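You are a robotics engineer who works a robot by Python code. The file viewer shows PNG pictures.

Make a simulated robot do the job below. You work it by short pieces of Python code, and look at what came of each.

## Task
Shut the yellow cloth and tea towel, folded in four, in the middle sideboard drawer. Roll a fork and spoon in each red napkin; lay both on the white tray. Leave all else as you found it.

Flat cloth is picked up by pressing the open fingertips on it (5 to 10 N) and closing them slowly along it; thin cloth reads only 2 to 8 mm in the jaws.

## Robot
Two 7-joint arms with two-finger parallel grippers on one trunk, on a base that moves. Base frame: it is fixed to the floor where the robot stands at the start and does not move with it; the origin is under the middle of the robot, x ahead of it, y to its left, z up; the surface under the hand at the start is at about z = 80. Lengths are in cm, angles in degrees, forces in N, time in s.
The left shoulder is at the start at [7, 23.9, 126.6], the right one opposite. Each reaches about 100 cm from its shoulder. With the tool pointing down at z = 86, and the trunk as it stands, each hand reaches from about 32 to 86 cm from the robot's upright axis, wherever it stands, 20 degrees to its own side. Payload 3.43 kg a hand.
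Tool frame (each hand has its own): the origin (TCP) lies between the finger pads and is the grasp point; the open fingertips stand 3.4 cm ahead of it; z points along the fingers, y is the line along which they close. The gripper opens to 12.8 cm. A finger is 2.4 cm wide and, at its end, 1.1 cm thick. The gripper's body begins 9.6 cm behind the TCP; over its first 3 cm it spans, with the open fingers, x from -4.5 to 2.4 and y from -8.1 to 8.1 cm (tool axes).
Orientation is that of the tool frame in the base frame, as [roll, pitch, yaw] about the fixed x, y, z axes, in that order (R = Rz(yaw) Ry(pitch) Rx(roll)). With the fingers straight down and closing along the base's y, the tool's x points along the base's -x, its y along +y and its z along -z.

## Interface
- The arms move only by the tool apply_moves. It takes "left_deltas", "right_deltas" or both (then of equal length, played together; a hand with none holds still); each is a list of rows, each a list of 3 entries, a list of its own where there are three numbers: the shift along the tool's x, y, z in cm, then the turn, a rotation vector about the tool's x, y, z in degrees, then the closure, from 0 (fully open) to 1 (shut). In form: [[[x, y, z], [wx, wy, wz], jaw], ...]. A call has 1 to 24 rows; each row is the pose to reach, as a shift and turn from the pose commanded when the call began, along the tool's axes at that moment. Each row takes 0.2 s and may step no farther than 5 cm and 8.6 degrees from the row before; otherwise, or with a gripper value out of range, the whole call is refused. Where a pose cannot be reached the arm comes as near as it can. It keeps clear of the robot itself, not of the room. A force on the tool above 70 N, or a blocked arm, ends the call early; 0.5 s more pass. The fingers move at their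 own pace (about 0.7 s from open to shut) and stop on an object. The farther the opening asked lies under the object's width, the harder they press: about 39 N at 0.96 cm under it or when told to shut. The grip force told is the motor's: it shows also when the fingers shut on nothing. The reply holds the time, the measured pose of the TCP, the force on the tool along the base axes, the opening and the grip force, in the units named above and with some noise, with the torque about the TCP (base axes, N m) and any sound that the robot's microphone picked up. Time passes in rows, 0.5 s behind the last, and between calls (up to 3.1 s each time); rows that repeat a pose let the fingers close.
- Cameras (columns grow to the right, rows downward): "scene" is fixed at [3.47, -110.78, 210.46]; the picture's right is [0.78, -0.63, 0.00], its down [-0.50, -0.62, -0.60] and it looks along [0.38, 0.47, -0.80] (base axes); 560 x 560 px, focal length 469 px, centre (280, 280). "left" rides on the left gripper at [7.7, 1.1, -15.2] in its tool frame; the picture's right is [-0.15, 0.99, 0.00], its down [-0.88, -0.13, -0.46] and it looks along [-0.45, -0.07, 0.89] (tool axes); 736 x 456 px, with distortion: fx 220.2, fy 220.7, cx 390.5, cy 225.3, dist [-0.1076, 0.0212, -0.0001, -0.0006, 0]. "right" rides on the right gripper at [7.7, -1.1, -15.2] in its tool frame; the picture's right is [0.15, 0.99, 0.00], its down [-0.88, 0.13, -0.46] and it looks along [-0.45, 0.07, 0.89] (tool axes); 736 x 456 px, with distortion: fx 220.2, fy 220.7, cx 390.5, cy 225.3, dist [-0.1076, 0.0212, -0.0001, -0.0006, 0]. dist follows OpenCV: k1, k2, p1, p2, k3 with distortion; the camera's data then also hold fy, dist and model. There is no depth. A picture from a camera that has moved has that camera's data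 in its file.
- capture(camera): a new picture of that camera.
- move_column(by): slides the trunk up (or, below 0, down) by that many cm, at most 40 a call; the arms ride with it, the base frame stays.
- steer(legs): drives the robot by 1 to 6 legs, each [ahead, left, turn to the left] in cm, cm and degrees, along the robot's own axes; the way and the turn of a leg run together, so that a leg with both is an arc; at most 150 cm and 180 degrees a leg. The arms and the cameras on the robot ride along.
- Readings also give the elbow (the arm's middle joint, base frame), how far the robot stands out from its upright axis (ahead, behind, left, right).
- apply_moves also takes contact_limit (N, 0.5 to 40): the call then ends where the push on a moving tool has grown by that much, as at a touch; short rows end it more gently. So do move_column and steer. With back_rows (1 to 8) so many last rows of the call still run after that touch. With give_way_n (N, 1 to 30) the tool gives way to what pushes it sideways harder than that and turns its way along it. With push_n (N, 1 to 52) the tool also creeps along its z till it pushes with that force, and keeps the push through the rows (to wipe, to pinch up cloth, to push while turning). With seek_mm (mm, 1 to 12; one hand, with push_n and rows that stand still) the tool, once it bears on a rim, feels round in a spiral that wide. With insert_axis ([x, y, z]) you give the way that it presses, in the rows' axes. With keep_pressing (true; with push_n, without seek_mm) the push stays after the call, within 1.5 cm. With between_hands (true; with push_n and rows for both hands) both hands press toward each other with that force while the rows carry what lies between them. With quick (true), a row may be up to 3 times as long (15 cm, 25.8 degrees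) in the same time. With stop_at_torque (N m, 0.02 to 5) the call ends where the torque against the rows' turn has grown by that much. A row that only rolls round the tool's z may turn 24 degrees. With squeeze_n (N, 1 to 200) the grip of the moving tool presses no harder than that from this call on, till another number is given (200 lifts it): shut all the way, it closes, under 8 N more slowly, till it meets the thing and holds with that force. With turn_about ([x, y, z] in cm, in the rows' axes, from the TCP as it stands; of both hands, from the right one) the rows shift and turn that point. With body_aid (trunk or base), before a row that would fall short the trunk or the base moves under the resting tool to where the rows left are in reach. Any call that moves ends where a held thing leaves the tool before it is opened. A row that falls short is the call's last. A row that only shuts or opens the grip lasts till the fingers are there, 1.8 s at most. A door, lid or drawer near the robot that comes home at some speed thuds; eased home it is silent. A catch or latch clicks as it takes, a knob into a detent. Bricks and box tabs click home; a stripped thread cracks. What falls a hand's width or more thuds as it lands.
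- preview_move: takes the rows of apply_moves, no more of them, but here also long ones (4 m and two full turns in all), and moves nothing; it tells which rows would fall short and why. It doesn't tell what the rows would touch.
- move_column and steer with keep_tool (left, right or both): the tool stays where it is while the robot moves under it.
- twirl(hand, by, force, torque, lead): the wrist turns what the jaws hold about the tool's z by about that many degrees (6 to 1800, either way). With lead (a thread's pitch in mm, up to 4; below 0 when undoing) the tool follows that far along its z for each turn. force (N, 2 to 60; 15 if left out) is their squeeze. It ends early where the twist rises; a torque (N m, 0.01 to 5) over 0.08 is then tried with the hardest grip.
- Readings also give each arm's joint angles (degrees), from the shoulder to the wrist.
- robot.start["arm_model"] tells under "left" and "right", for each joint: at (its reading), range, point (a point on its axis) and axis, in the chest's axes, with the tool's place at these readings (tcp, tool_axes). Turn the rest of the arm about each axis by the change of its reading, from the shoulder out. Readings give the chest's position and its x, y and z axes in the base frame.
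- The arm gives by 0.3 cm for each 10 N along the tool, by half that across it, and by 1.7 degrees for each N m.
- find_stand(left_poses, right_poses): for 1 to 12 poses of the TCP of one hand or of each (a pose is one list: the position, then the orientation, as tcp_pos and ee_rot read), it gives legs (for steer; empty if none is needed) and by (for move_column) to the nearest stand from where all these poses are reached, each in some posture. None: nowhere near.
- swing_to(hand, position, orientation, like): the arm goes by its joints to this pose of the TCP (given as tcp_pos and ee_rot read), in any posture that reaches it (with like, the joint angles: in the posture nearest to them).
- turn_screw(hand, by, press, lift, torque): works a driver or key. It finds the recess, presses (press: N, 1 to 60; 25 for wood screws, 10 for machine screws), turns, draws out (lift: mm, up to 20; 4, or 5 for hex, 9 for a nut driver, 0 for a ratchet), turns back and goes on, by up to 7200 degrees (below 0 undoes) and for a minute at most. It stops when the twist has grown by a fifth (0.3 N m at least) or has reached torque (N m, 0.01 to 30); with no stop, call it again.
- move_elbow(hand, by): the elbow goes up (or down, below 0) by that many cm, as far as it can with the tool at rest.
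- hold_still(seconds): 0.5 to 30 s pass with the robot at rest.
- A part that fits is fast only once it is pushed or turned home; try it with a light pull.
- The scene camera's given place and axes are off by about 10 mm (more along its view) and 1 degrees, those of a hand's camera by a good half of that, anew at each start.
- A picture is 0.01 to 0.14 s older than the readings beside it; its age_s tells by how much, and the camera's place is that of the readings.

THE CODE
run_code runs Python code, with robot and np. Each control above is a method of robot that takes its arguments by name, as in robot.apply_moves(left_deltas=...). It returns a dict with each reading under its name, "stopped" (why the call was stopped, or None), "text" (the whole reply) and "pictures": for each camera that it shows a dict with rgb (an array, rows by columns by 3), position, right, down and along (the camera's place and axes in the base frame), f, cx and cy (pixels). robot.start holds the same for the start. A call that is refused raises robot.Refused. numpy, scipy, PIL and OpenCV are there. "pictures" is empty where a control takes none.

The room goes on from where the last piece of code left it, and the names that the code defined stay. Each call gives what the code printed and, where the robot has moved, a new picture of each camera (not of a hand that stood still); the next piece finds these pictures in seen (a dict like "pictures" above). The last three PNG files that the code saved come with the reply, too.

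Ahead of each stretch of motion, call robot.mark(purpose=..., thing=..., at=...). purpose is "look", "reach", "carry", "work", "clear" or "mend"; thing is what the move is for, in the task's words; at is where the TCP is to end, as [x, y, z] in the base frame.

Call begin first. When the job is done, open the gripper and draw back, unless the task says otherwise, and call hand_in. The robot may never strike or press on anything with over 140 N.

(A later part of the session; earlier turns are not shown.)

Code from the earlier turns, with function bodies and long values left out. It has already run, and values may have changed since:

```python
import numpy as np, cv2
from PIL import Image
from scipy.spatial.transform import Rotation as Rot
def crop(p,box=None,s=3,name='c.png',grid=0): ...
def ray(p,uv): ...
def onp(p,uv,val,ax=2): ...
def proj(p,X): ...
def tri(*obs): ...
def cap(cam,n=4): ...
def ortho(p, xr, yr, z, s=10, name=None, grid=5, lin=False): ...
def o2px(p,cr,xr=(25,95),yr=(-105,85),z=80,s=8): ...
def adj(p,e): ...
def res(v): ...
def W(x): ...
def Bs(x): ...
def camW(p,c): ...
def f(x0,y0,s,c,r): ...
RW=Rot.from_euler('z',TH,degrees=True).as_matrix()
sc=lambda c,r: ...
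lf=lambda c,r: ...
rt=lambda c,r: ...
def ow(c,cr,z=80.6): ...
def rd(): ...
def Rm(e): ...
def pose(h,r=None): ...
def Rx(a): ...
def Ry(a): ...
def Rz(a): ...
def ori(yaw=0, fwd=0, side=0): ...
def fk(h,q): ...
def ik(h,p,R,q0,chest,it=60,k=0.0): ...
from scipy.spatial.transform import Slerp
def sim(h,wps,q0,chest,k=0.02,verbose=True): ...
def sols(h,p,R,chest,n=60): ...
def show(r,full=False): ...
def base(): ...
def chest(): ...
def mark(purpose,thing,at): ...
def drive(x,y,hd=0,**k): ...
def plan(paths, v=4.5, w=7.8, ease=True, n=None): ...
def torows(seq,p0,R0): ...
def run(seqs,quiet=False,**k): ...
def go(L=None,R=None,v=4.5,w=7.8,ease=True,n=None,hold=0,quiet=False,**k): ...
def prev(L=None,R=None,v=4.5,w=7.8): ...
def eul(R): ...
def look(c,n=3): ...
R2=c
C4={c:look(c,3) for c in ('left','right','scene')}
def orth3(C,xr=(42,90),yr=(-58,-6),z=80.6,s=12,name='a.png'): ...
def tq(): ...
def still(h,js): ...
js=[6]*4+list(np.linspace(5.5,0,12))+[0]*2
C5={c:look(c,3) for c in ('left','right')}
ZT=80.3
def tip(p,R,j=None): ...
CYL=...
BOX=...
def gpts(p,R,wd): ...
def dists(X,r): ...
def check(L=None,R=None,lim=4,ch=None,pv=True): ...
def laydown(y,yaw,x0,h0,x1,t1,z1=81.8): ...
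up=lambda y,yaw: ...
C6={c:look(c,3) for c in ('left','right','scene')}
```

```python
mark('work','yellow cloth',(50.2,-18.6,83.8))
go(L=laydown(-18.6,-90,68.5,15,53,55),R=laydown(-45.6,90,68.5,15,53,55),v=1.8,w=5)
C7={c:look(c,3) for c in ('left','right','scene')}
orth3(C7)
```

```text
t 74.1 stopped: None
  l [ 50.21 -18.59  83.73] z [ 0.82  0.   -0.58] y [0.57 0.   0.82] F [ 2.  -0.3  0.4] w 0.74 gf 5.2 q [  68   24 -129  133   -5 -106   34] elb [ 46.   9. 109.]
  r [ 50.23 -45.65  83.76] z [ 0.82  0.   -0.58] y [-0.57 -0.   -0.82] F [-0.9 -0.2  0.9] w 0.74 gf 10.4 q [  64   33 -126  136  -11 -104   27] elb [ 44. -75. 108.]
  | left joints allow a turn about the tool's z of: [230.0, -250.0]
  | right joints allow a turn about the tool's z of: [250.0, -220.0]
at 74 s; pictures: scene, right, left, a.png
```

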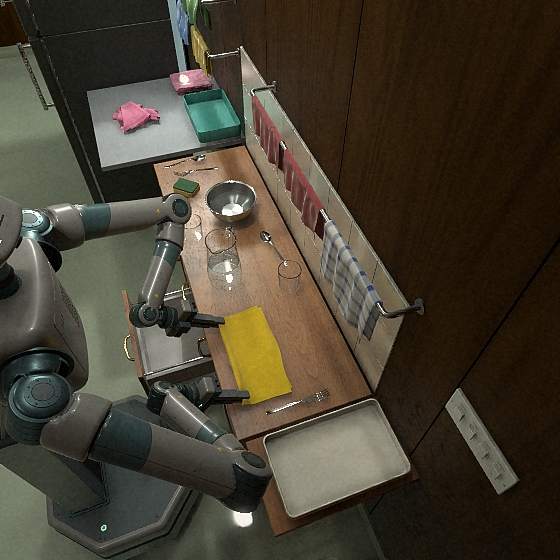

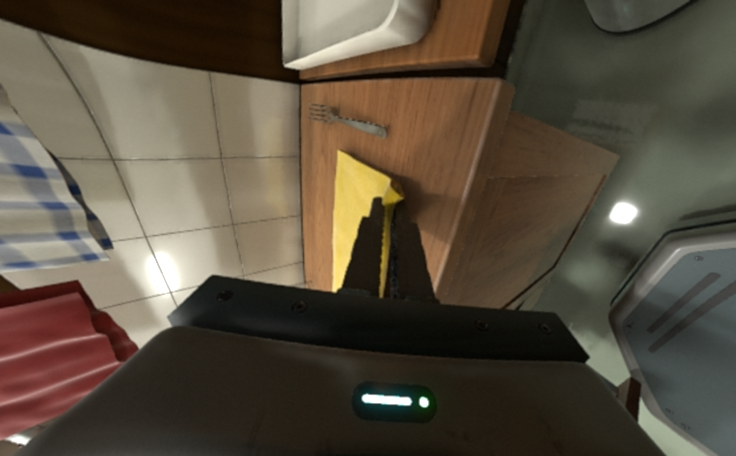

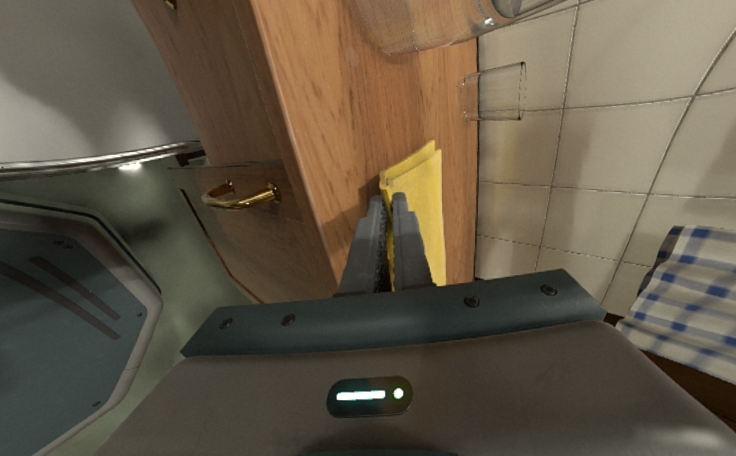

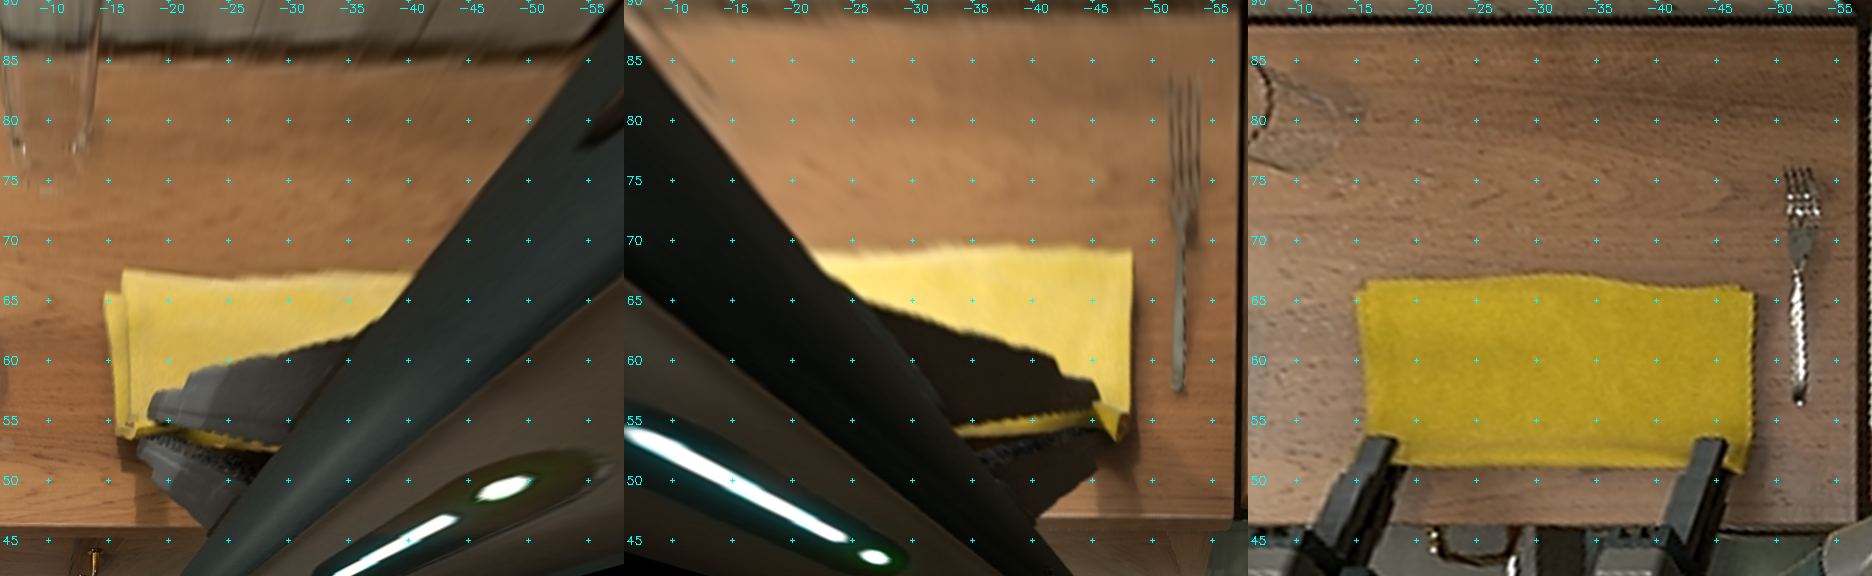

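```python
def rel(h,d,R=None,j=None): return (pose(h)[0]+np.array(d,float),R,j)
mark('clear','yellow cloth',(46.5,-18.6,85))
go(L=[rel('left',(-0.3,0,0.5),None,2.4)],R=[rel('right',(-0.3,0,0.5),None,2.4)],n=2,quiet=True)
Lw=[rel('left',(-3.6,0,0.8),None,2.6),((49,-23,91),ori(-60,30),4),((58,-31.5,91),ori(-5,3),7)]
Rw=[rel('right',(-3.6,0,0.8),None,2.6),((48,-49,91),ori(90,42),3.5),((52,-54,103),ori(90,30),4.5)]
check(Lw,Rw)
mark('reach','yellow cloth',(58,-31.5,91))
go(L=Lw,R=Rw,v=3.5)
C8={c:look(c,3) for c in ('left','right','scene')}
orth3(C8)
```

```text
left ikerr 0.0 q [  58.   11.  -66.  101.   57. -109.   71.] elb [ 47.  -1. 105.] {'top': (0.2, '1/28'), 'jug': (-0.5, '28/28')}
right ikerr 6.7 q [ 92.  56. -98. 144.  55. -87.   4.] elb [ 38. -88. 126.] {'top': (0.3, '1/28')}
15 rows: right hand would fall short: row 4, 5, 6, 7, 8, 9, 10, 11, 12, 13, 14, 15 (row 4: joint 4 at its end (1 is at the shoulder); short by 1.5 cm and 3.0 degrees; the last pose is in reach with the trunk moved by 10.0 cm; with body_aid the robot looks for a place from which the rows are in reach)
t 76.4 stopped: None
  l [ 47.11 -20.08  88.41] z [ 0.68  0.03 -0.73] y [0.7  0.25 0.67] F [1.1 0.3 0.9] w 3.3 gf 0.0 q [  58   28 -104  142    9 -113   30] elb [ 43.  11. 104.]
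  r [ 46.62 -46.27  86.69] z [ 0.78  0.01 -0.63] y [-0.63 -0.   -0.78] F [-1.3 -0.6  0.9] w 3.04 gf 0.0 q [  59   36 -118  144   -9 -108   20] elb [ 41. -77. 106.]
  | right hand out of reach, approached as far as the arm can: row 4 (row 4: joint 4 at its end (1 is at the shoulder); short by 1.1 cm and 2.0 degrees)
  | left joints allow a turn about the tool's z of: [250.0, -230.0]
  | right joints allow a turn about the tool's z of: [250.0, -220.0]
at 76 s; pictures: scene, right, left, a.png
```

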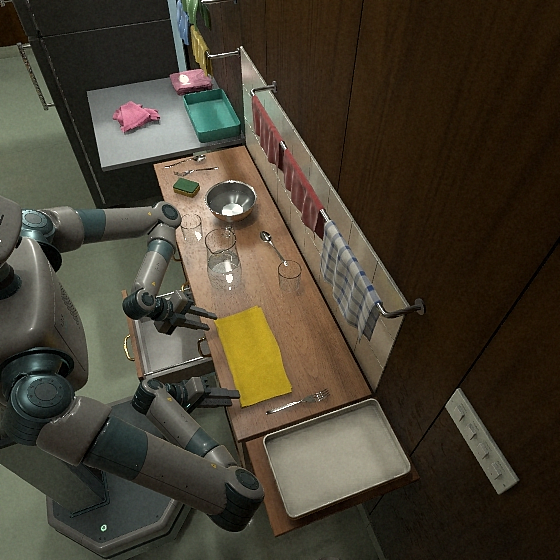

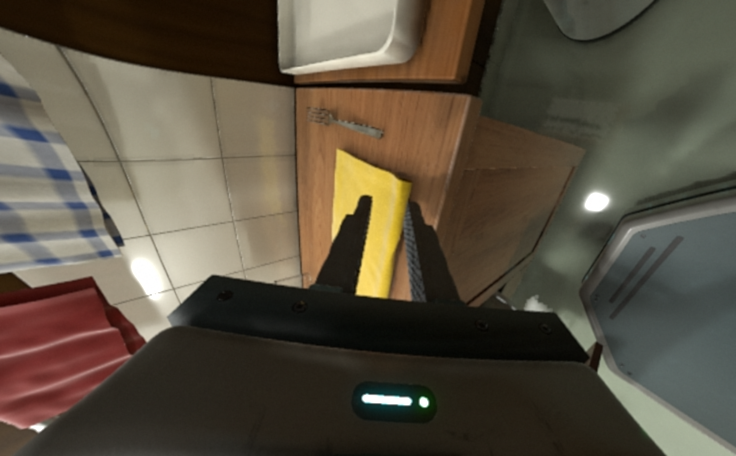

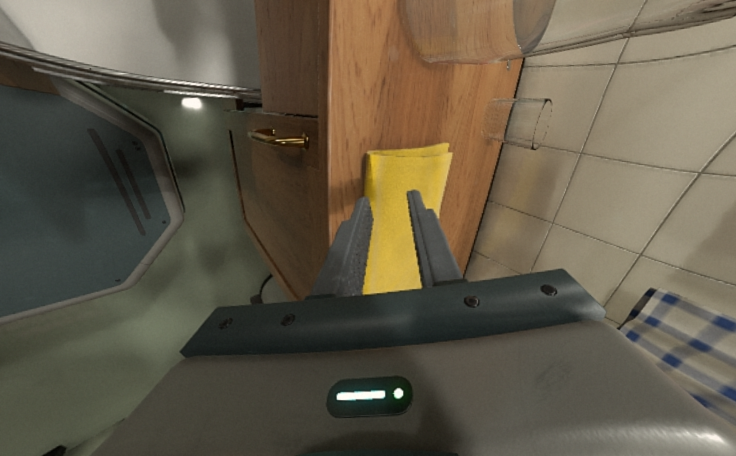

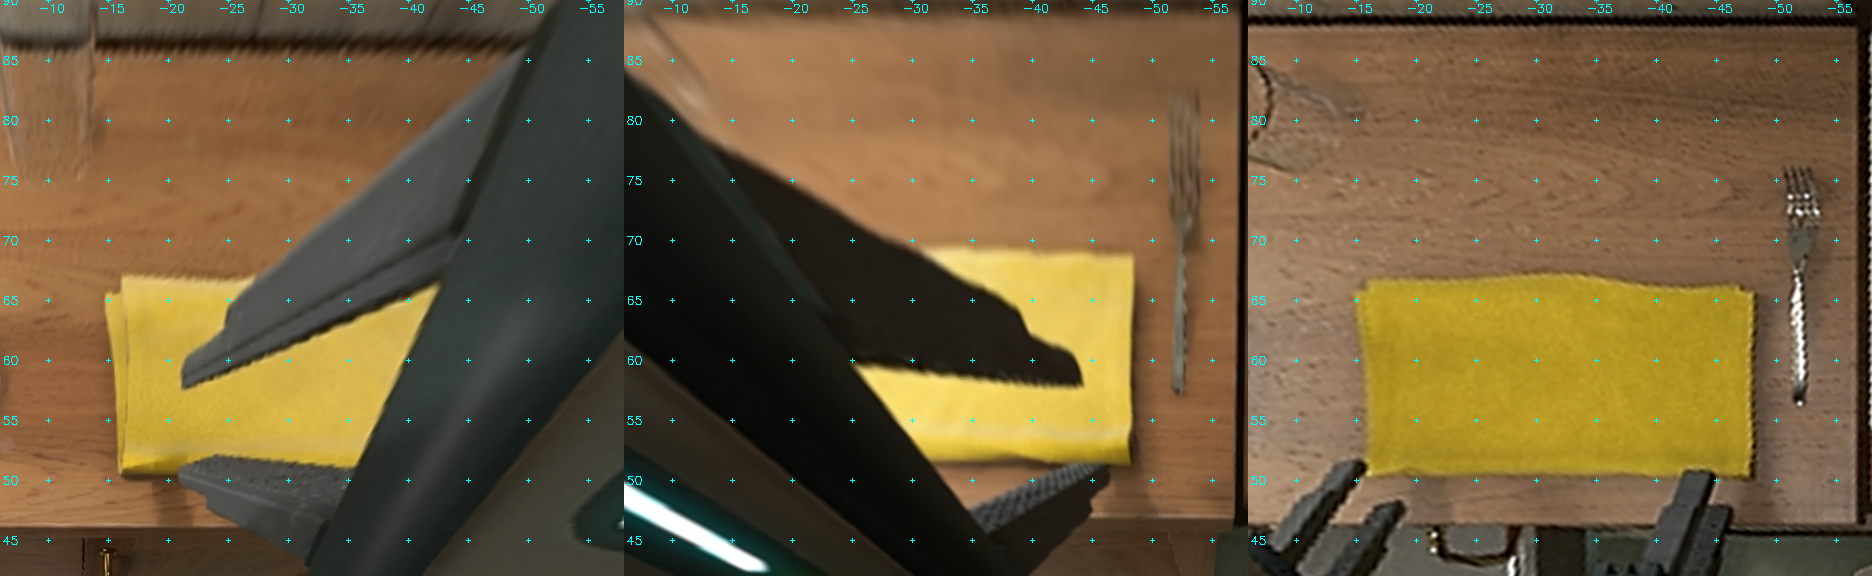

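```python
def simcheck(h,wps,dz=0,q0=None,p0=None,lim=5):
    ch=chest()+[0,0,dz]; Rc=RW.T@np.array(rd()['chest axes']).T
    q=np.array(rd()[h+'_joint angles'] if q0 is None else q0,float); t,Rt,P,A=fk(h,q); p0=Rc@t+ch; R0=Rot.from_matrix(Rc@Rt).as_matrix()
    for p,R,j in wps:
        R=R0 if R is None else R; p=np.array(p,float); sl=Slerp([0,1],Rot.from_matrix([R0,R])); best={}; we=0
        for s in np.linspace(0,1,13)[1:]:
            pp=p0+(p-p0)*s; Rr=sl(s).as_matrix(); q,e,ea,P=ik(h,Rc.T@(pp-ch),Rc.T@Rr,q,np.zeros(3)); P=P@Rc.T+ch; we=max(we,e,ea)
            X,r=gpts(pp,Rr,j); t=np.linspace(0,1,6)[:,None]
            X=np.vstack([X,P[3]+(P[5]-P[3])*t,P[1]+(P[3]-P[1])*t]); r=np.r_[r,7,6,5.5,5,5,5,np.full(6,6.5)]
            for k,d in dists(X,r).items():
                if d<best.get(k,lim): best[k]=round(float(d),1)
        print(h[0],p.round(0),'err %.1f'%we,'q',q.round(0),'elb',P[3].round(0),best); p0,R0=p,R
    return q
def swivel(h,dz_el,q0=None):
    q=np.array(rd()[h+'_joint angles'] if q0 is None else q0,float); t0,R0,P,A=fk(h,q); z0=P[3][2]
    for i in range(200):
        t,Rt,P,A=fk(h,q); J=np.vstack([np.cross(A,t-P).T/30,A.T]); n=np.linalg.svd(J)[2][-1]
        if (P[3][2]-z0-dz_el)*np.sign(dz_el)>=0: break
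        if (fk(h,q+n)[2][3][2]-P[3][2])*dz_el<0: n=-n
        q=ik(h,t0,R0,q+n*2,np.zeros(3))[0]
    return q
wps=[((52,-26,95),ori(-40,20),5),((58.8,-31.8,92),ori(0),7),((58.8,-31.8,84),ori(0),7),((58.8,-31.8,100),ori(0),0)]
for dz,de in ((0,10),(0,16),(8,0),(8,8)):
    print(dz,de); simcheck('left',wps,dz,swivel('left',de) if de else None)
```

```text
0 10
l [ 52. -26.  95.] err 0.0 q [ 79.  22. -94. 128.  57. -95.  65.] elb [ 50.   7. 118.] {'top': 3.7}
l [ 59. -32.  92.] err 0.0 q [ 73.  14. -83.  97.  74. -94.  81.] elb [ 51.   1. 114.] {}
l [ 59. -32.  84.] err 0.0 q [ 67.  13. -87.  93.  68. -88.  78.] elb [ 49.   1. 110.] {'jug': 2.1, 'top': 0.3}
l [ 59. -32. 100.] err 0.0 q [  79.   14.  -79.   99.   80. -100.   83.] elb [ 52.   1. 118.] {'jug': 2.6, 'top': 1.6}
0 16
l [ 52. -26.  95.] err 0.0 q [  90.   21. -106.  128.   61.  -84.   71.] elb [ 51.   6. 125.] {'top': 3.7}
l [ 59. -32.  92.] err 0.0 q [ 83.  14. -97.  97.  82. -82.  84.] elb [ 52.   1. 120.] {}
l [ 59. -32.  84.] err 0.0 q [  77.   13. -101.   93.   76.  -77.   82.] elb [ 51.   0. 116.] {'top': 0.3}
l [ 59. -32. 100.] err 0.0 q [ 89.  14. -93.  99.  89. -87.  84.] elb [ 52.   1. 125.] {'top': 1.6}
8 0
l [ 52. -26.  95.] err 0.0 q [  51.   22.  -76.  124.   37. -106.   46.] elb [ 42.   7. 109.] {}
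l [ 59. -32.  92.] err 0.0 q [  49.    8.  -61.   93.   47. -109.   66.] elb [ 43.  -3. 107.] {'jug': 4.0}
l [ 59. -32.  84.] err 0.0 q [ 44.   8. -64.  86.  43. -99.  62.] elb [ 41.  -3. 105.] {'jug': 4.0, 'top': 0.3}
l [ 59. -32. 100.] err 0.0 q [  55.    8.  -59.   97.   55. -115.   71.] elb [ 46.  -3. 111.] {'jug': 3.9, 'top': 1.6}
8 8
l [ 52. -26.  95.] err 0.0 q [ 68.  23. -95. 124.  46. -94.  61.] elb [ 48.   8. 119.] {}
l [ 59. -32.  92.] err 0.0 q [ 63.  13. -81.  93.  64. -93.  76.] elb [ 48.   0. 115.] {}
l [ 59. -32.  84.] err 0.0 q [ 58.  12. -85.  86.  59. -86.  73.] elb [ 46.  -1. 112.] {'top': 0.3}
l [ 59. -32. 100.] err 0.0 q [  68.   13.  -78.   97.   70. -100.   80.] elb [ 50.   0. 119.] {'top': 1.6}
at 76 s; pictures: none, as the robot has not moved
```

```python
mark('reach','yellow cloth',(58.6,-31.9,85))
show(robot.move_elbow(hand='left',by=18))
Lw=[((52,-26,93),ori(-42,20),5),((58.3,-31.6,91),ori(-4,2),7),((58.6,-31.9,85),ori(0),7)]
Rw=[((49.5,-48,90),ori(90,35),3.5),((54,-54,97),ori(90,18),4),((56,-57,101),ori(90,15),4.5)]
check(Lw,Rw)
```

```text
t 78.3 stopped: None
  l [ 47.13 -20.13  88.4 ] z [ 0.68  0.03 -0.73] y [0.7  0.25 0.66] F [1.6 0.1 0.3] w 3.3 gf 0.0 q [  88   10 -138  142   24 -101   70] elb [ 52.  -1. 122.]
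  r [ 46.65 -46.29  86.67] z [ 0.78  0.01 -0.63] y [-0.63 -0.   -0.78] F [-1.1 -0.7  0.7] w 3.04 gf 0.1 q [  59   36 -118  144   -9 -108   20] elb [ 41. -77. 106.]
left ikerr 0.0 q [  81.   12. -105.   94.   79.  -74.   84.] elb [ 52.  -0. 118.] {'top': (1.3, '25/25')}
right ikerr 0.9 q [ 90.  57. -95. 130.  73. -82. -15.] elb [ 37. -88. 126.] {'top': (1.7, '1/25')}
13 rows: right hand would fall short: row 2, 3, 4, 5, 6, 7, 8, 9, 10, 11 (row 2: joint 4 at its end (1 is at the shoulder); short by 0.7 cm and 3.0 degrees; another posture of the arm reaches the last pose; with body_aid the robot looks for a place from which the rows are in reach)
at 78 s; pictures: scene
```

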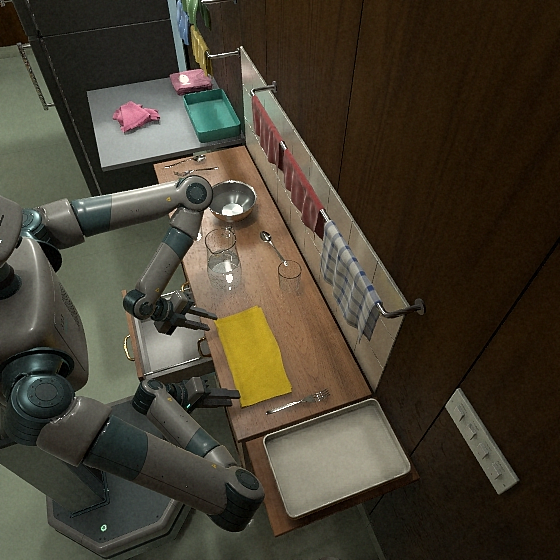

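```python
def pv(L=None,R=None,v=4.5,w=7.8):
    s=plan({h:p for h,p in (('left',L),('right',R)) if p},v,w); N=len(next(iter(s.values()))); idx=np.unique(np.linspace(0,N-1,min(N,24)).round().astype(int))
    t=robot.preview_move(**{h+'_deltas':torows([q[i] for i in idx],*pose(h)) for h,q in s.items()})['text']
    ok='fall short' not in t
    if not ok: print('PREVIEW',N,t)
    return ok
def sgo(L=None,R=None,**k):
    assert pv(L,R), 'not in reach'
    return go(L,R,**k)
Rw=[((53,-49,89.5),ori(90,30),3.5),((57,-55,97),ori(90,16),4),((58,-58,104),ori(90,15),4.5)]
sgo(Lw,Rw)
C9={c:look(c,3) for c in ('left','right','scene')}
orth3(C9,z=80.8)
```

```text
t 81.9 stopped: None
  l [ 58.59 -31.88  84.96] z [ 0.    0.01 -1.  ] y [-0.    1.    0.01] F [-0.3  0.1  0.8] w 7.1 gf 0.1 q [  81   12 -105   95   79  -74   85] elb [ 52.  -0. 119.]
  r [ 58.   -58.06 104.04] z [ 0.26 -0.   -0.97] y [-0.97  0.   -0.26] F [-0.7 -0.5  0. ] w 4.54 gf 0.0 q [ 95  57 -94 127  78 -83 -18] elb [ 37. -88. 128.]
  | left joints allow a turn about the tool's z of: [250.0, -90.0]
  | right joints allow a turn about the tool's z of: [190.0, -150.0]
at 82 s; pictures: scene, right, left, a.png
```

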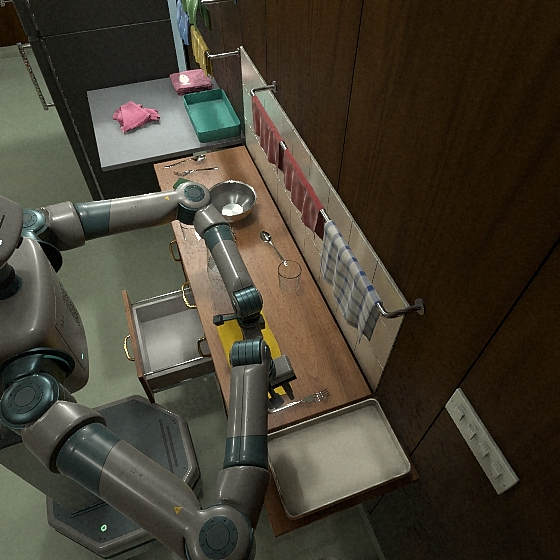

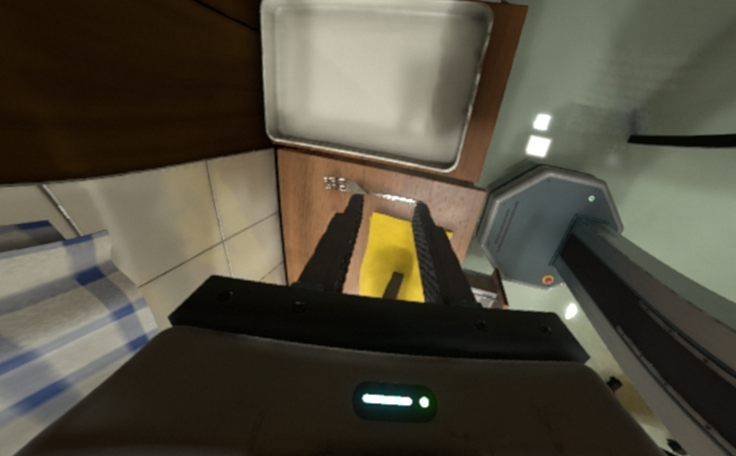

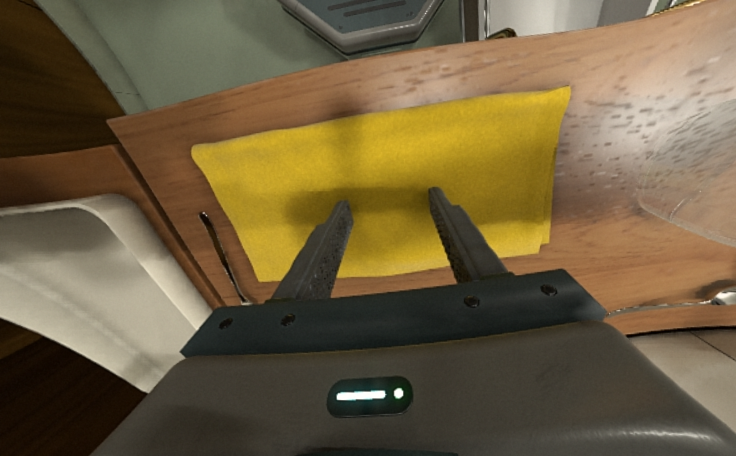

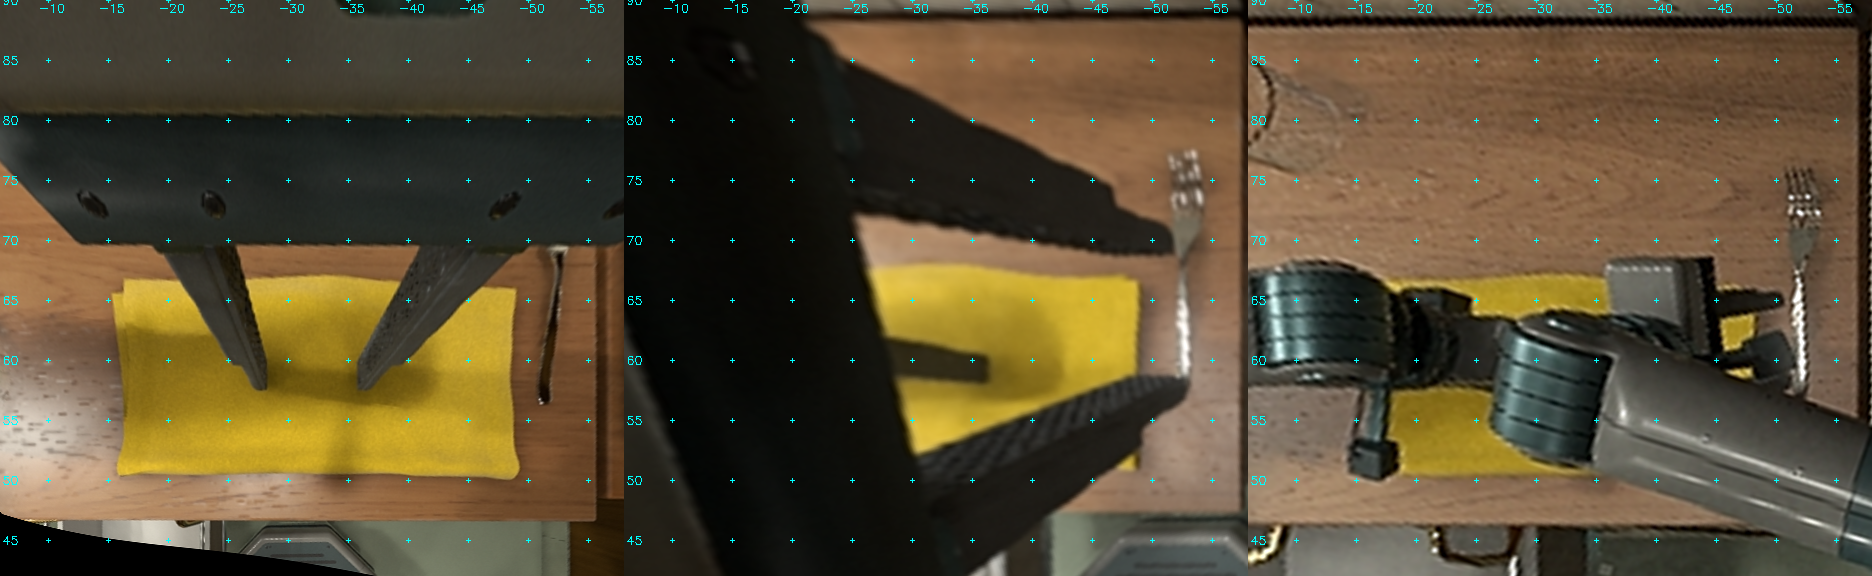

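```python
def pinch(hs,w0,push=7,steps=(0.66,0.33,0.12,0),pre=5):
    js=[w0]*pre+[w0*s for s in steps]+[0]
    return run({h:still(h,js) for h in hs},push_n=push)
mark('work','yellow cloth',(58.6,-32.2,84))
go(L=[((58.6,-32.2,84.3),ori(0),7)],n=1,quiet=True)
pinch(['left'],7)
C10={c:look(c,3) for c in ('left','right')}
crop(C10['left'],(180,60,600,320),3,'a.png')
```

```text
t 86.9 stopped: None
  l [ 58.66 -32.25  84.02] z [ 0. -0. -1.] y [0. 1. 0.] F [ 0.6 -0.8  6.1] w 0.99 gf 37.9 q [  80   12 -105   94   78  -74   84] elb [ 52.  -0. 118.]
  r [ 57.98 -58.07 104.03] z [ 0.26 -0.   -0.97] y [-0.97  0.   -0.26] F [-0.8 -0.8 -0.2] w 4.54 gf 0.1 q [ 95  57 -94 127  78 -83 -18] elb [ 37. -88. 128.]
  | left joints allow a turn about the tool's z of: [250.0, -90.0]
at 87 s; pictures: scene, left, a.png
```

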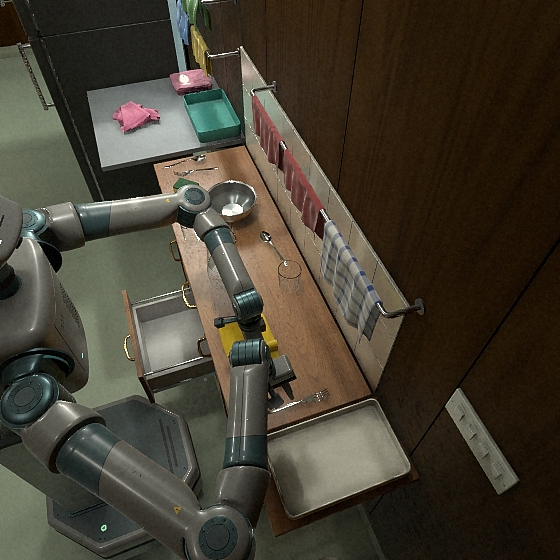

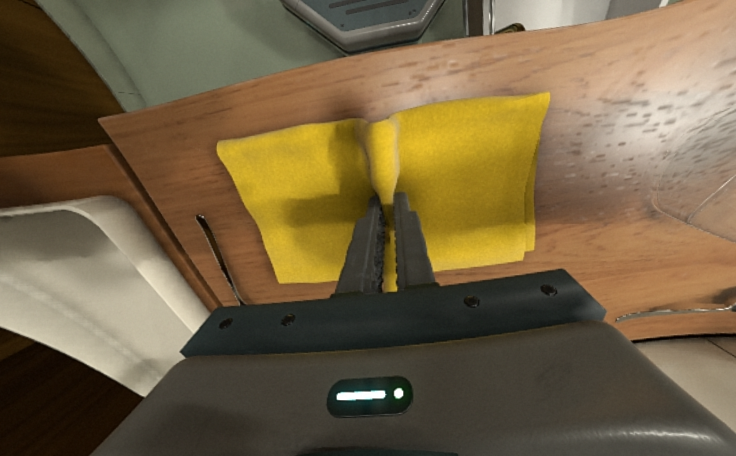

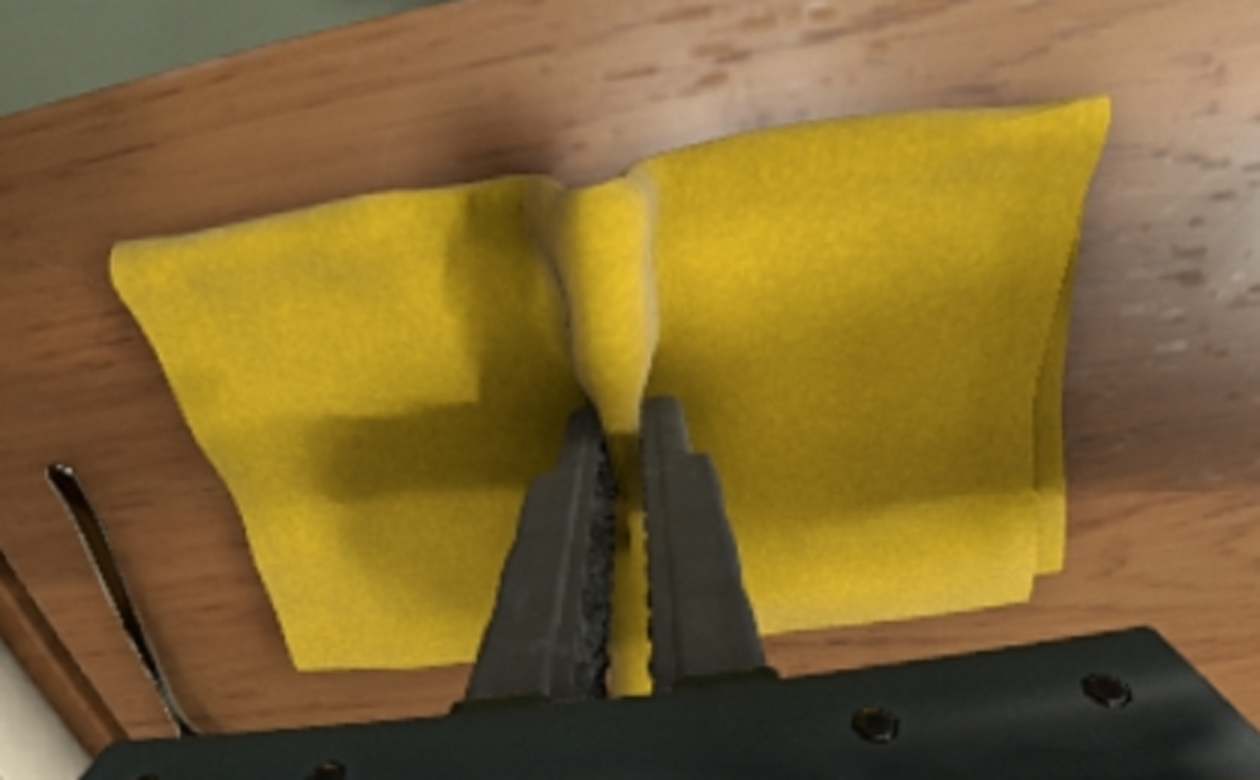

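```python
s4=lambda c,r:(C4['scene'],f(110,270,7,c,r)); r2=lambda c,r:(R2,f(420,50,6,c,r))
print('wall top inner corner',tri(s4(180,272),r2(820,478)))
for z in (32,33,34,35): print(z,onp(*s4(218,372),z),onp(*s4(500,288),z),onp(*r2(735,478),z),onp(*r2(650,700),z))
print('left rail',onp(*s4(350,188),26.3,1),onp(*r2(785,650),26.3,1)); print('right rail',onp(*s4(440,680),-9.5,1),onp(*r2(395,580),-9.5,1))
print('panel top',tri(s4(82,145),r2(962,455)),tri(s4(197,750),r2(450,322)))
mark('work','yellow cloth',(58.6,-32.2,100))
sgo(L=[((58.6,-32.2,92),ori(0),0),((57.5,-32,100),ori(0),0)],v=2.2)
C11={c:look(c,3) for c in ('left','right','scene')}
crop(C11['left'],(250,80,530,300),4,'a.png'); crop(C11['right'],(300,170,500,320),5,'b.png')
```

```text
wall top inner corner (array([22.23, 30.65, 37.5 ]), [0.31, 0.31])
32 [23.02 26.32 32.  ] [41.49 26.78 32.  ] [23.23 26.42 32.  ] [43.77 26.45 32.  ]
33 [23.11 25.59 33.  ] [41.49 26.05 33.  ] [23.31 25.75 33.  ] [43.68 25.79 33.  ]
34 [23.21 24.87 34.  ] [41.48 25.32 34.  ] [23.39 25.08 34.  ] [43.59 25.12 34.  ]
35 [23.31 24.14 35.  ] [41.47 24.59 35.  ] [23.47 24.41 35.  ] [43.5  24.45 35.  ]
left rail [34.33 26.3  46.88] [36.09 26.3  47.49]
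right rail [32.64 -9.5  48.05] [37.52 -9.5  49.  ]
panel top (array([ 29.76, -34.6 , 129.38]), [0.24, 0.24]) (array([ 20.48, -14.96,  57.85]), [0.23, 0.23])
t 89.3 stopped: None
  l [ 57.49 -31.99  99.69] z [ 0. -0. -1.] y [-0.  1. -0.] F [0.4 0.  0.2] w 0.96 gf 38.5 q [ 92  14 -97 103  90 -84  88] elb [ 52.   1. 127.]
  r [ 58.   -58.07 104.02] z [ 0.26 -0.   -0.97] y [-0.97  0.   -0.26] F [-0.7 -0.5  0.1] w 4.54 gf 0.2 q [ 95  57 -94 127  78 -84 -18] elb [ 37. -88. 128.]
  | left joints allow a turn about the tool's z of: [250.0, -80.0]
at 91 s; pictures: scene, left, a.png, b.png
```

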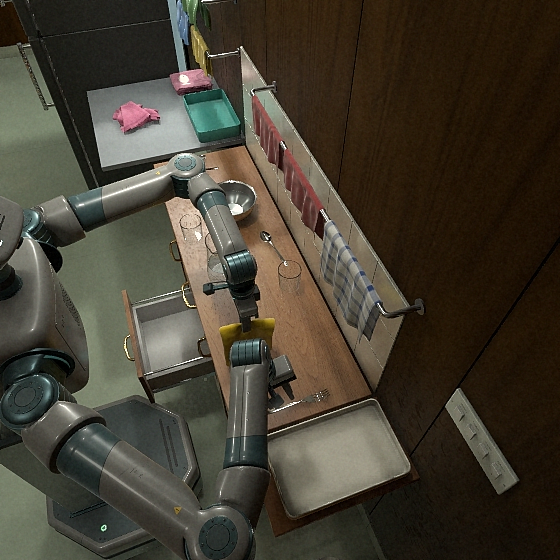

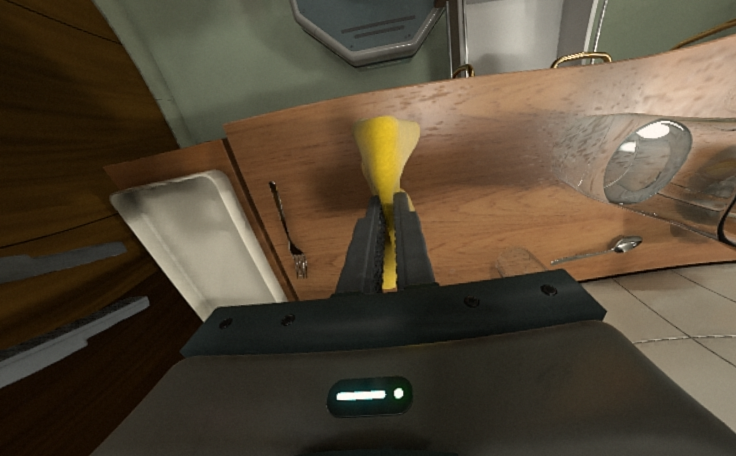

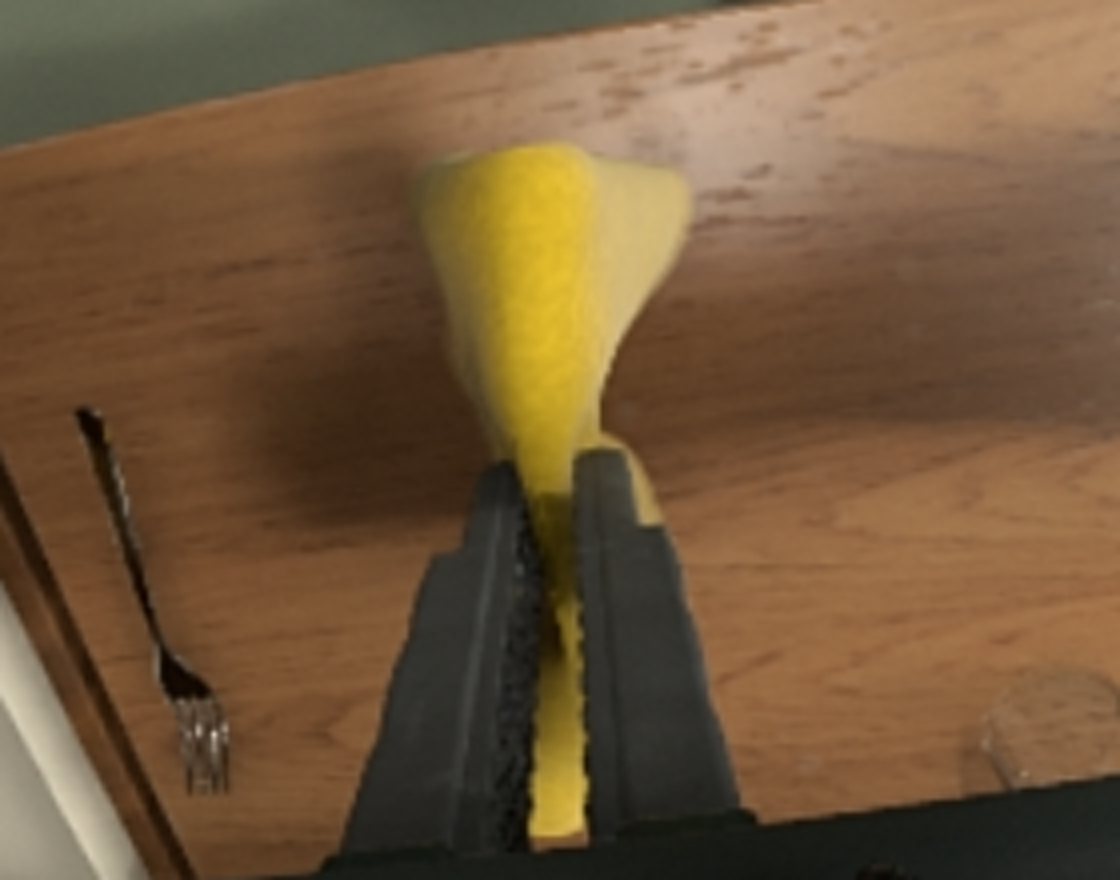

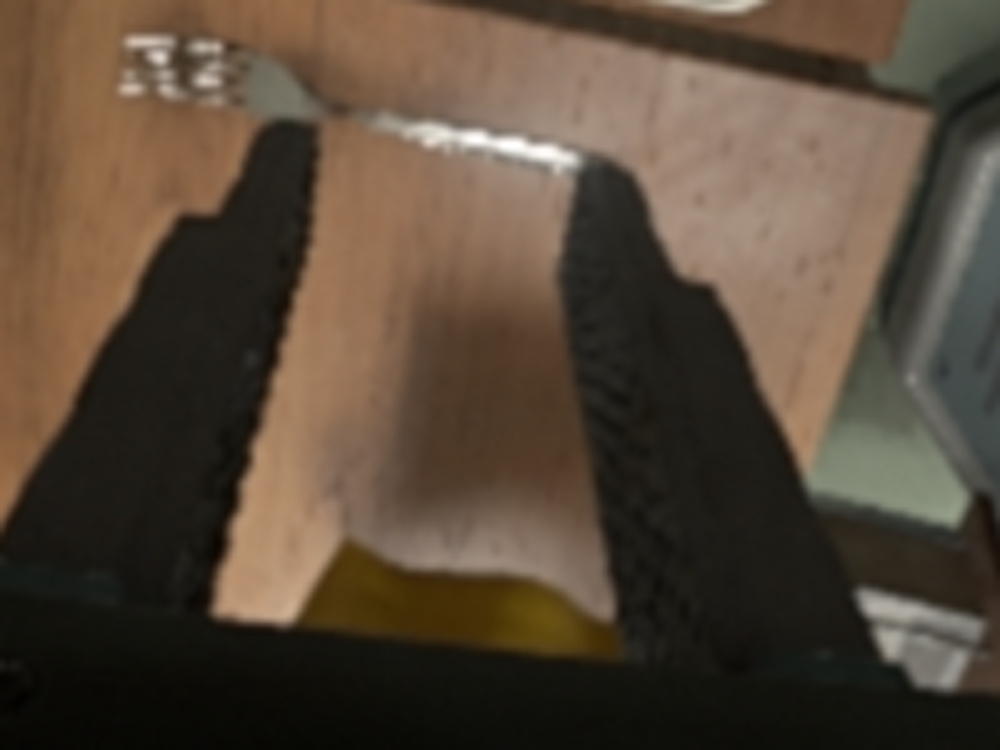

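```python
Lw=[((45,-30,100),ori(0),0),((37,-27,95),ori(0),0),((34.5,-17,80),ori(0),0),((33.5,3,68),ori(0),0),((33.5,19,58),ori(0),0)]
check(Lw)
```

```text
left ikerr 0.0 q [  64.   60. -142.   96.   37.  -24.   79.] elb [ 29.  30. 113.] {}
20 rows: every row is in reach
at 91 s; pictures: scene
```

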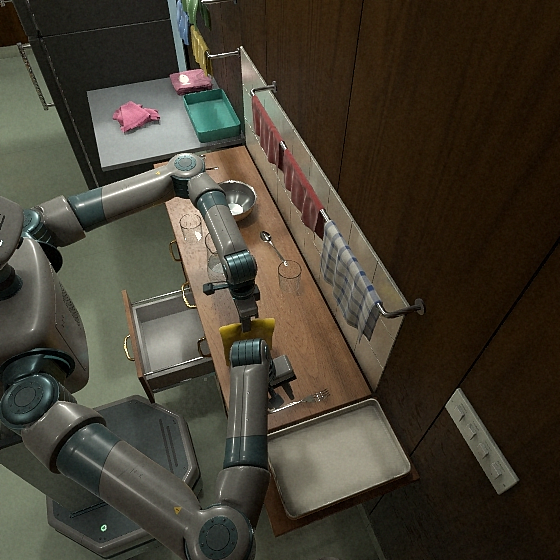

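```python
mark('carry','yellow cloth',(33.5,19,58))
go(L=Lw,v=3.8)
C12={c:look(c,3) for c in ('left','scene')}
crop(C12['left'],(120,0,660,320),2.5,'a.png',20); crop(C12['scene'],(110,260,240,410),6,'b.png',10)
```

```text
t 96.7 stopped: None
  l [33.58 18.97 57.98] z [-0. -0. -1.] y [ 0.  1. -0.] F [ 0.7 -0.6  0.7] w 0.96 gf 38.3 q [  53   65 -124   96   44  -30   64] elb [ 25.  31. 112.]
  r [ 57.99 -57.89 104.07] z [ 0.26 -0.   -0.97] y [-0.97 -0.   -0.26] F [-0.6 -0.3  0.3] w 4.54 gf 0.0 q [ 95  57 -94 127  78 -83 -19] elb [ 37. -88. 128.]
  | left joints allow a turn about the tool's z of: [250.0, -130.0]
at 98 s; pictures: scene, left, a.png, b.png
```

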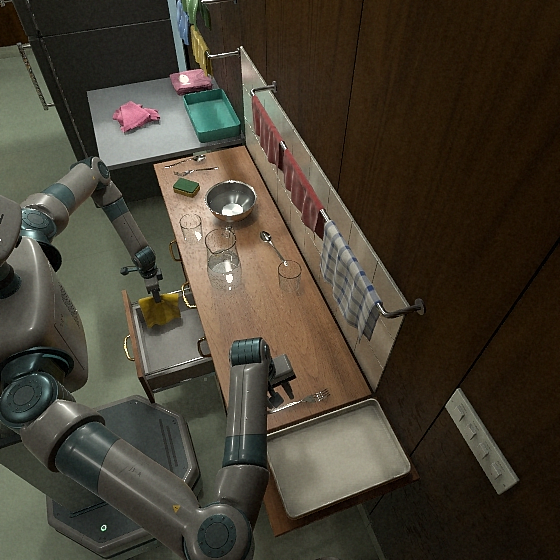

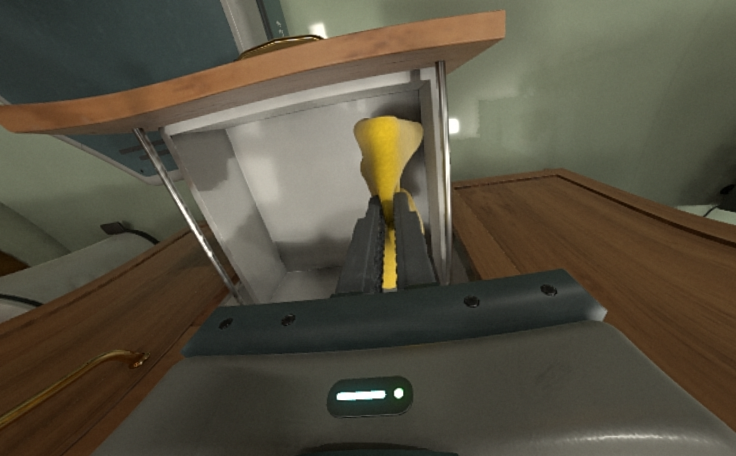

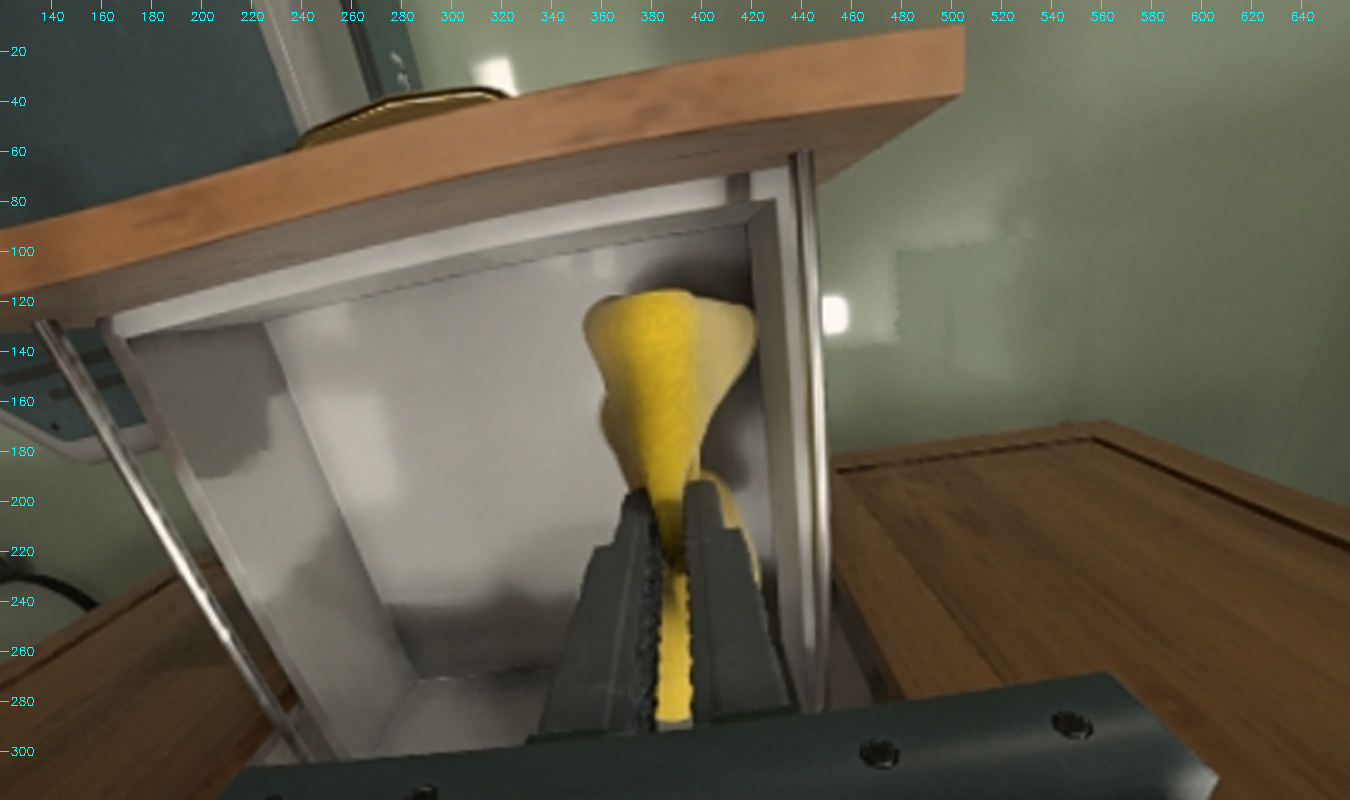

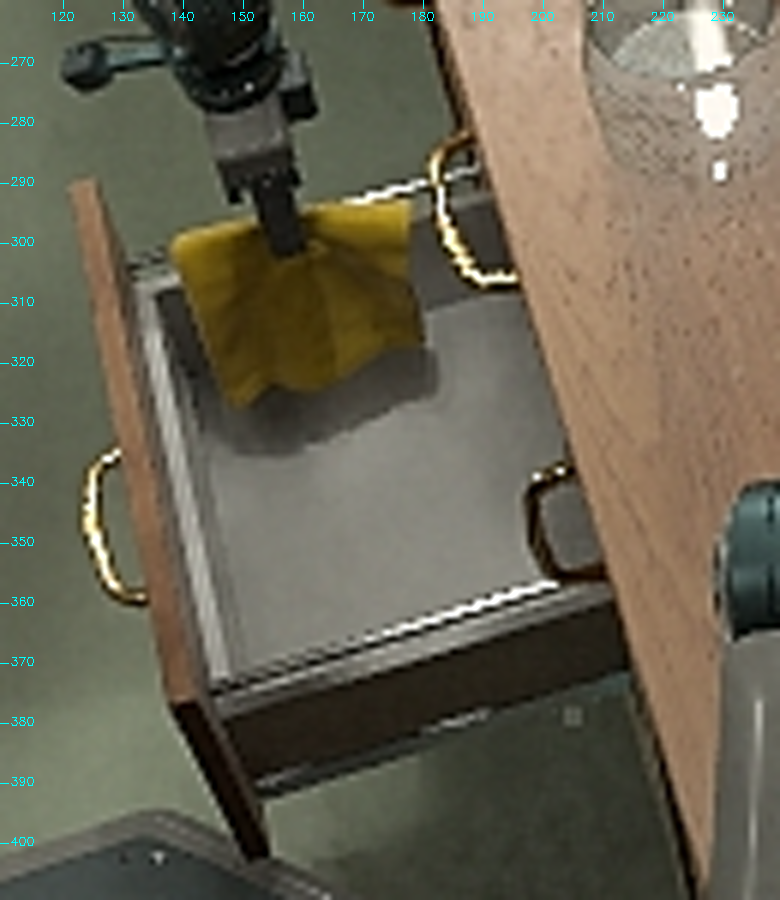

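```python
l=lambda c,r:(C12['left'],f(120,0,2.5,c,r))
print('floor FL',tri(l(748,225),s4(218,372)))
print('walltop FL',tri(l(775,200),s4(180,272)))
print('rail L',tri(l(800,152),s4(152,248)),'rail R',tri(l(45,322),s4(238,737)))
print('panel',tri(l(963,28),s4(82,145)))
z=tri(l(748,225),s4(218,372))[0][2]
print('floor FR',onp(*l(265,322),z),'floor BR',onp(*l(418,678),z))
print('cloth bottom',onp(C12['scene'],f(110,260,6,233,405),19,1),onp(C12['scene'],f(110,260,6,423,345),19,1))
```

```text
floor FL (array([23.05, 25.2 , 33.54]), [0.11, 0.11])
walltop FL (array([23.09, 25.16, 44.67]), [0.19, 0.19])
rail L (array([21.82, 25.97, 46.74]), [0.35, 0.35]) rail R (array([21.64, -9.23, 48.01]), [0.02, 0.02])
panel (array([20.08, 29.49, 53.57]), [0.12, 0.12])
floor FR [22.78 -8.85 33.54] floor BR [54.46 -8.91 33.54]
cloth bottom [26.3  19.   37.44] [40.34 19.   38.27]
at 98 s; pictures: none, as the robot has not moved
```

```python
BOX.update(dR=(21,48,-10.2,-8.6,31,48.5),dL=(21,48,25.2,26.8,31,48.2),dinner=(21.5,23,-10,27,33,44.8),dfloor=(21,55,-9,25,30,33.5),dfront=(19.7,21.8,-12.3,29.5,30.5,54))
Lw=[tip((33.8,22.3,49.5),ori(0),0),tip((33.8,20,46),ori(0,0,4),0),tip((33.8,14.3,40.3),ori(0,0,18),0),tip((33.8,9.2,35.2),ori(0,0,34),0)]
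check(Lw)
```

```text
left ikerr 0.0 q [  29.   19. -117.   48.   34.  -58.   82.] elb [28.  5. 89.] {'dL': (2.0, '4/15'), 'tophandle': (2.7, '7/15'), 'dfront': (1.4, '15/15'), 'dfloor': (1.1, '15/15'), 'dR': (2.1, '15/15')}
8 rows: every row is in reach
at 98 s; pictures: scene
```

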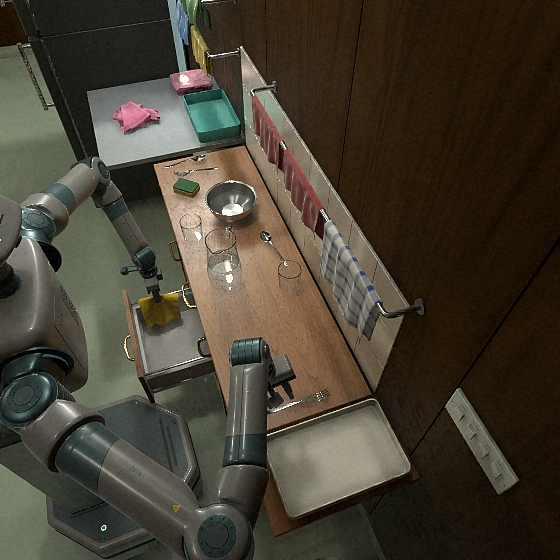

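```python
Lw=[tip((34.4,22.3,49.5),ori(0),0),tip((34.4,20,46),ori(0,0,4),0),tip((34.4,14.3,40.3),ori(0,0,18),0),tip((34.4,9.2,35.3),ori(0,0,34),0)]
mark('carry','yellow cloth',Lw[-1][0])
go(L=Lw,v=2,w=5)
C13={c:look(c,3) for c in ('left','scene')}
crop(C13['left'],(200,40,620,320),3,'a.png',20); crop(C13['scene'],(110,260,240,410),6,'b.png',10)
```

```text
t 101.4 stopped: None
  l [34.3   7.33 38.24] z [-0.01  0.56 -0.83] y [0.   0.83 0.56] F [-0.7  0.1  3. ] w 0.96 gf 37.9 q [  28   20 -114   50   33  -59   81] elb [28.  6. 89.]
  r [ 57.97 -58.04 104.04] z [ 0.26 -0.   -0.97] y [-0.97  0.   -0.26] F [-0.5 -0.4  0.2] w 4.54 gf 0.1 q [ 95  57 -94 127  78 -83 -19] elb [ 37. -88. 128.]
  | left joints allow a turn about the tool's z of: [260.0, -150.0]
at 101 s; pictures: scene, left, a.png, b.png
```

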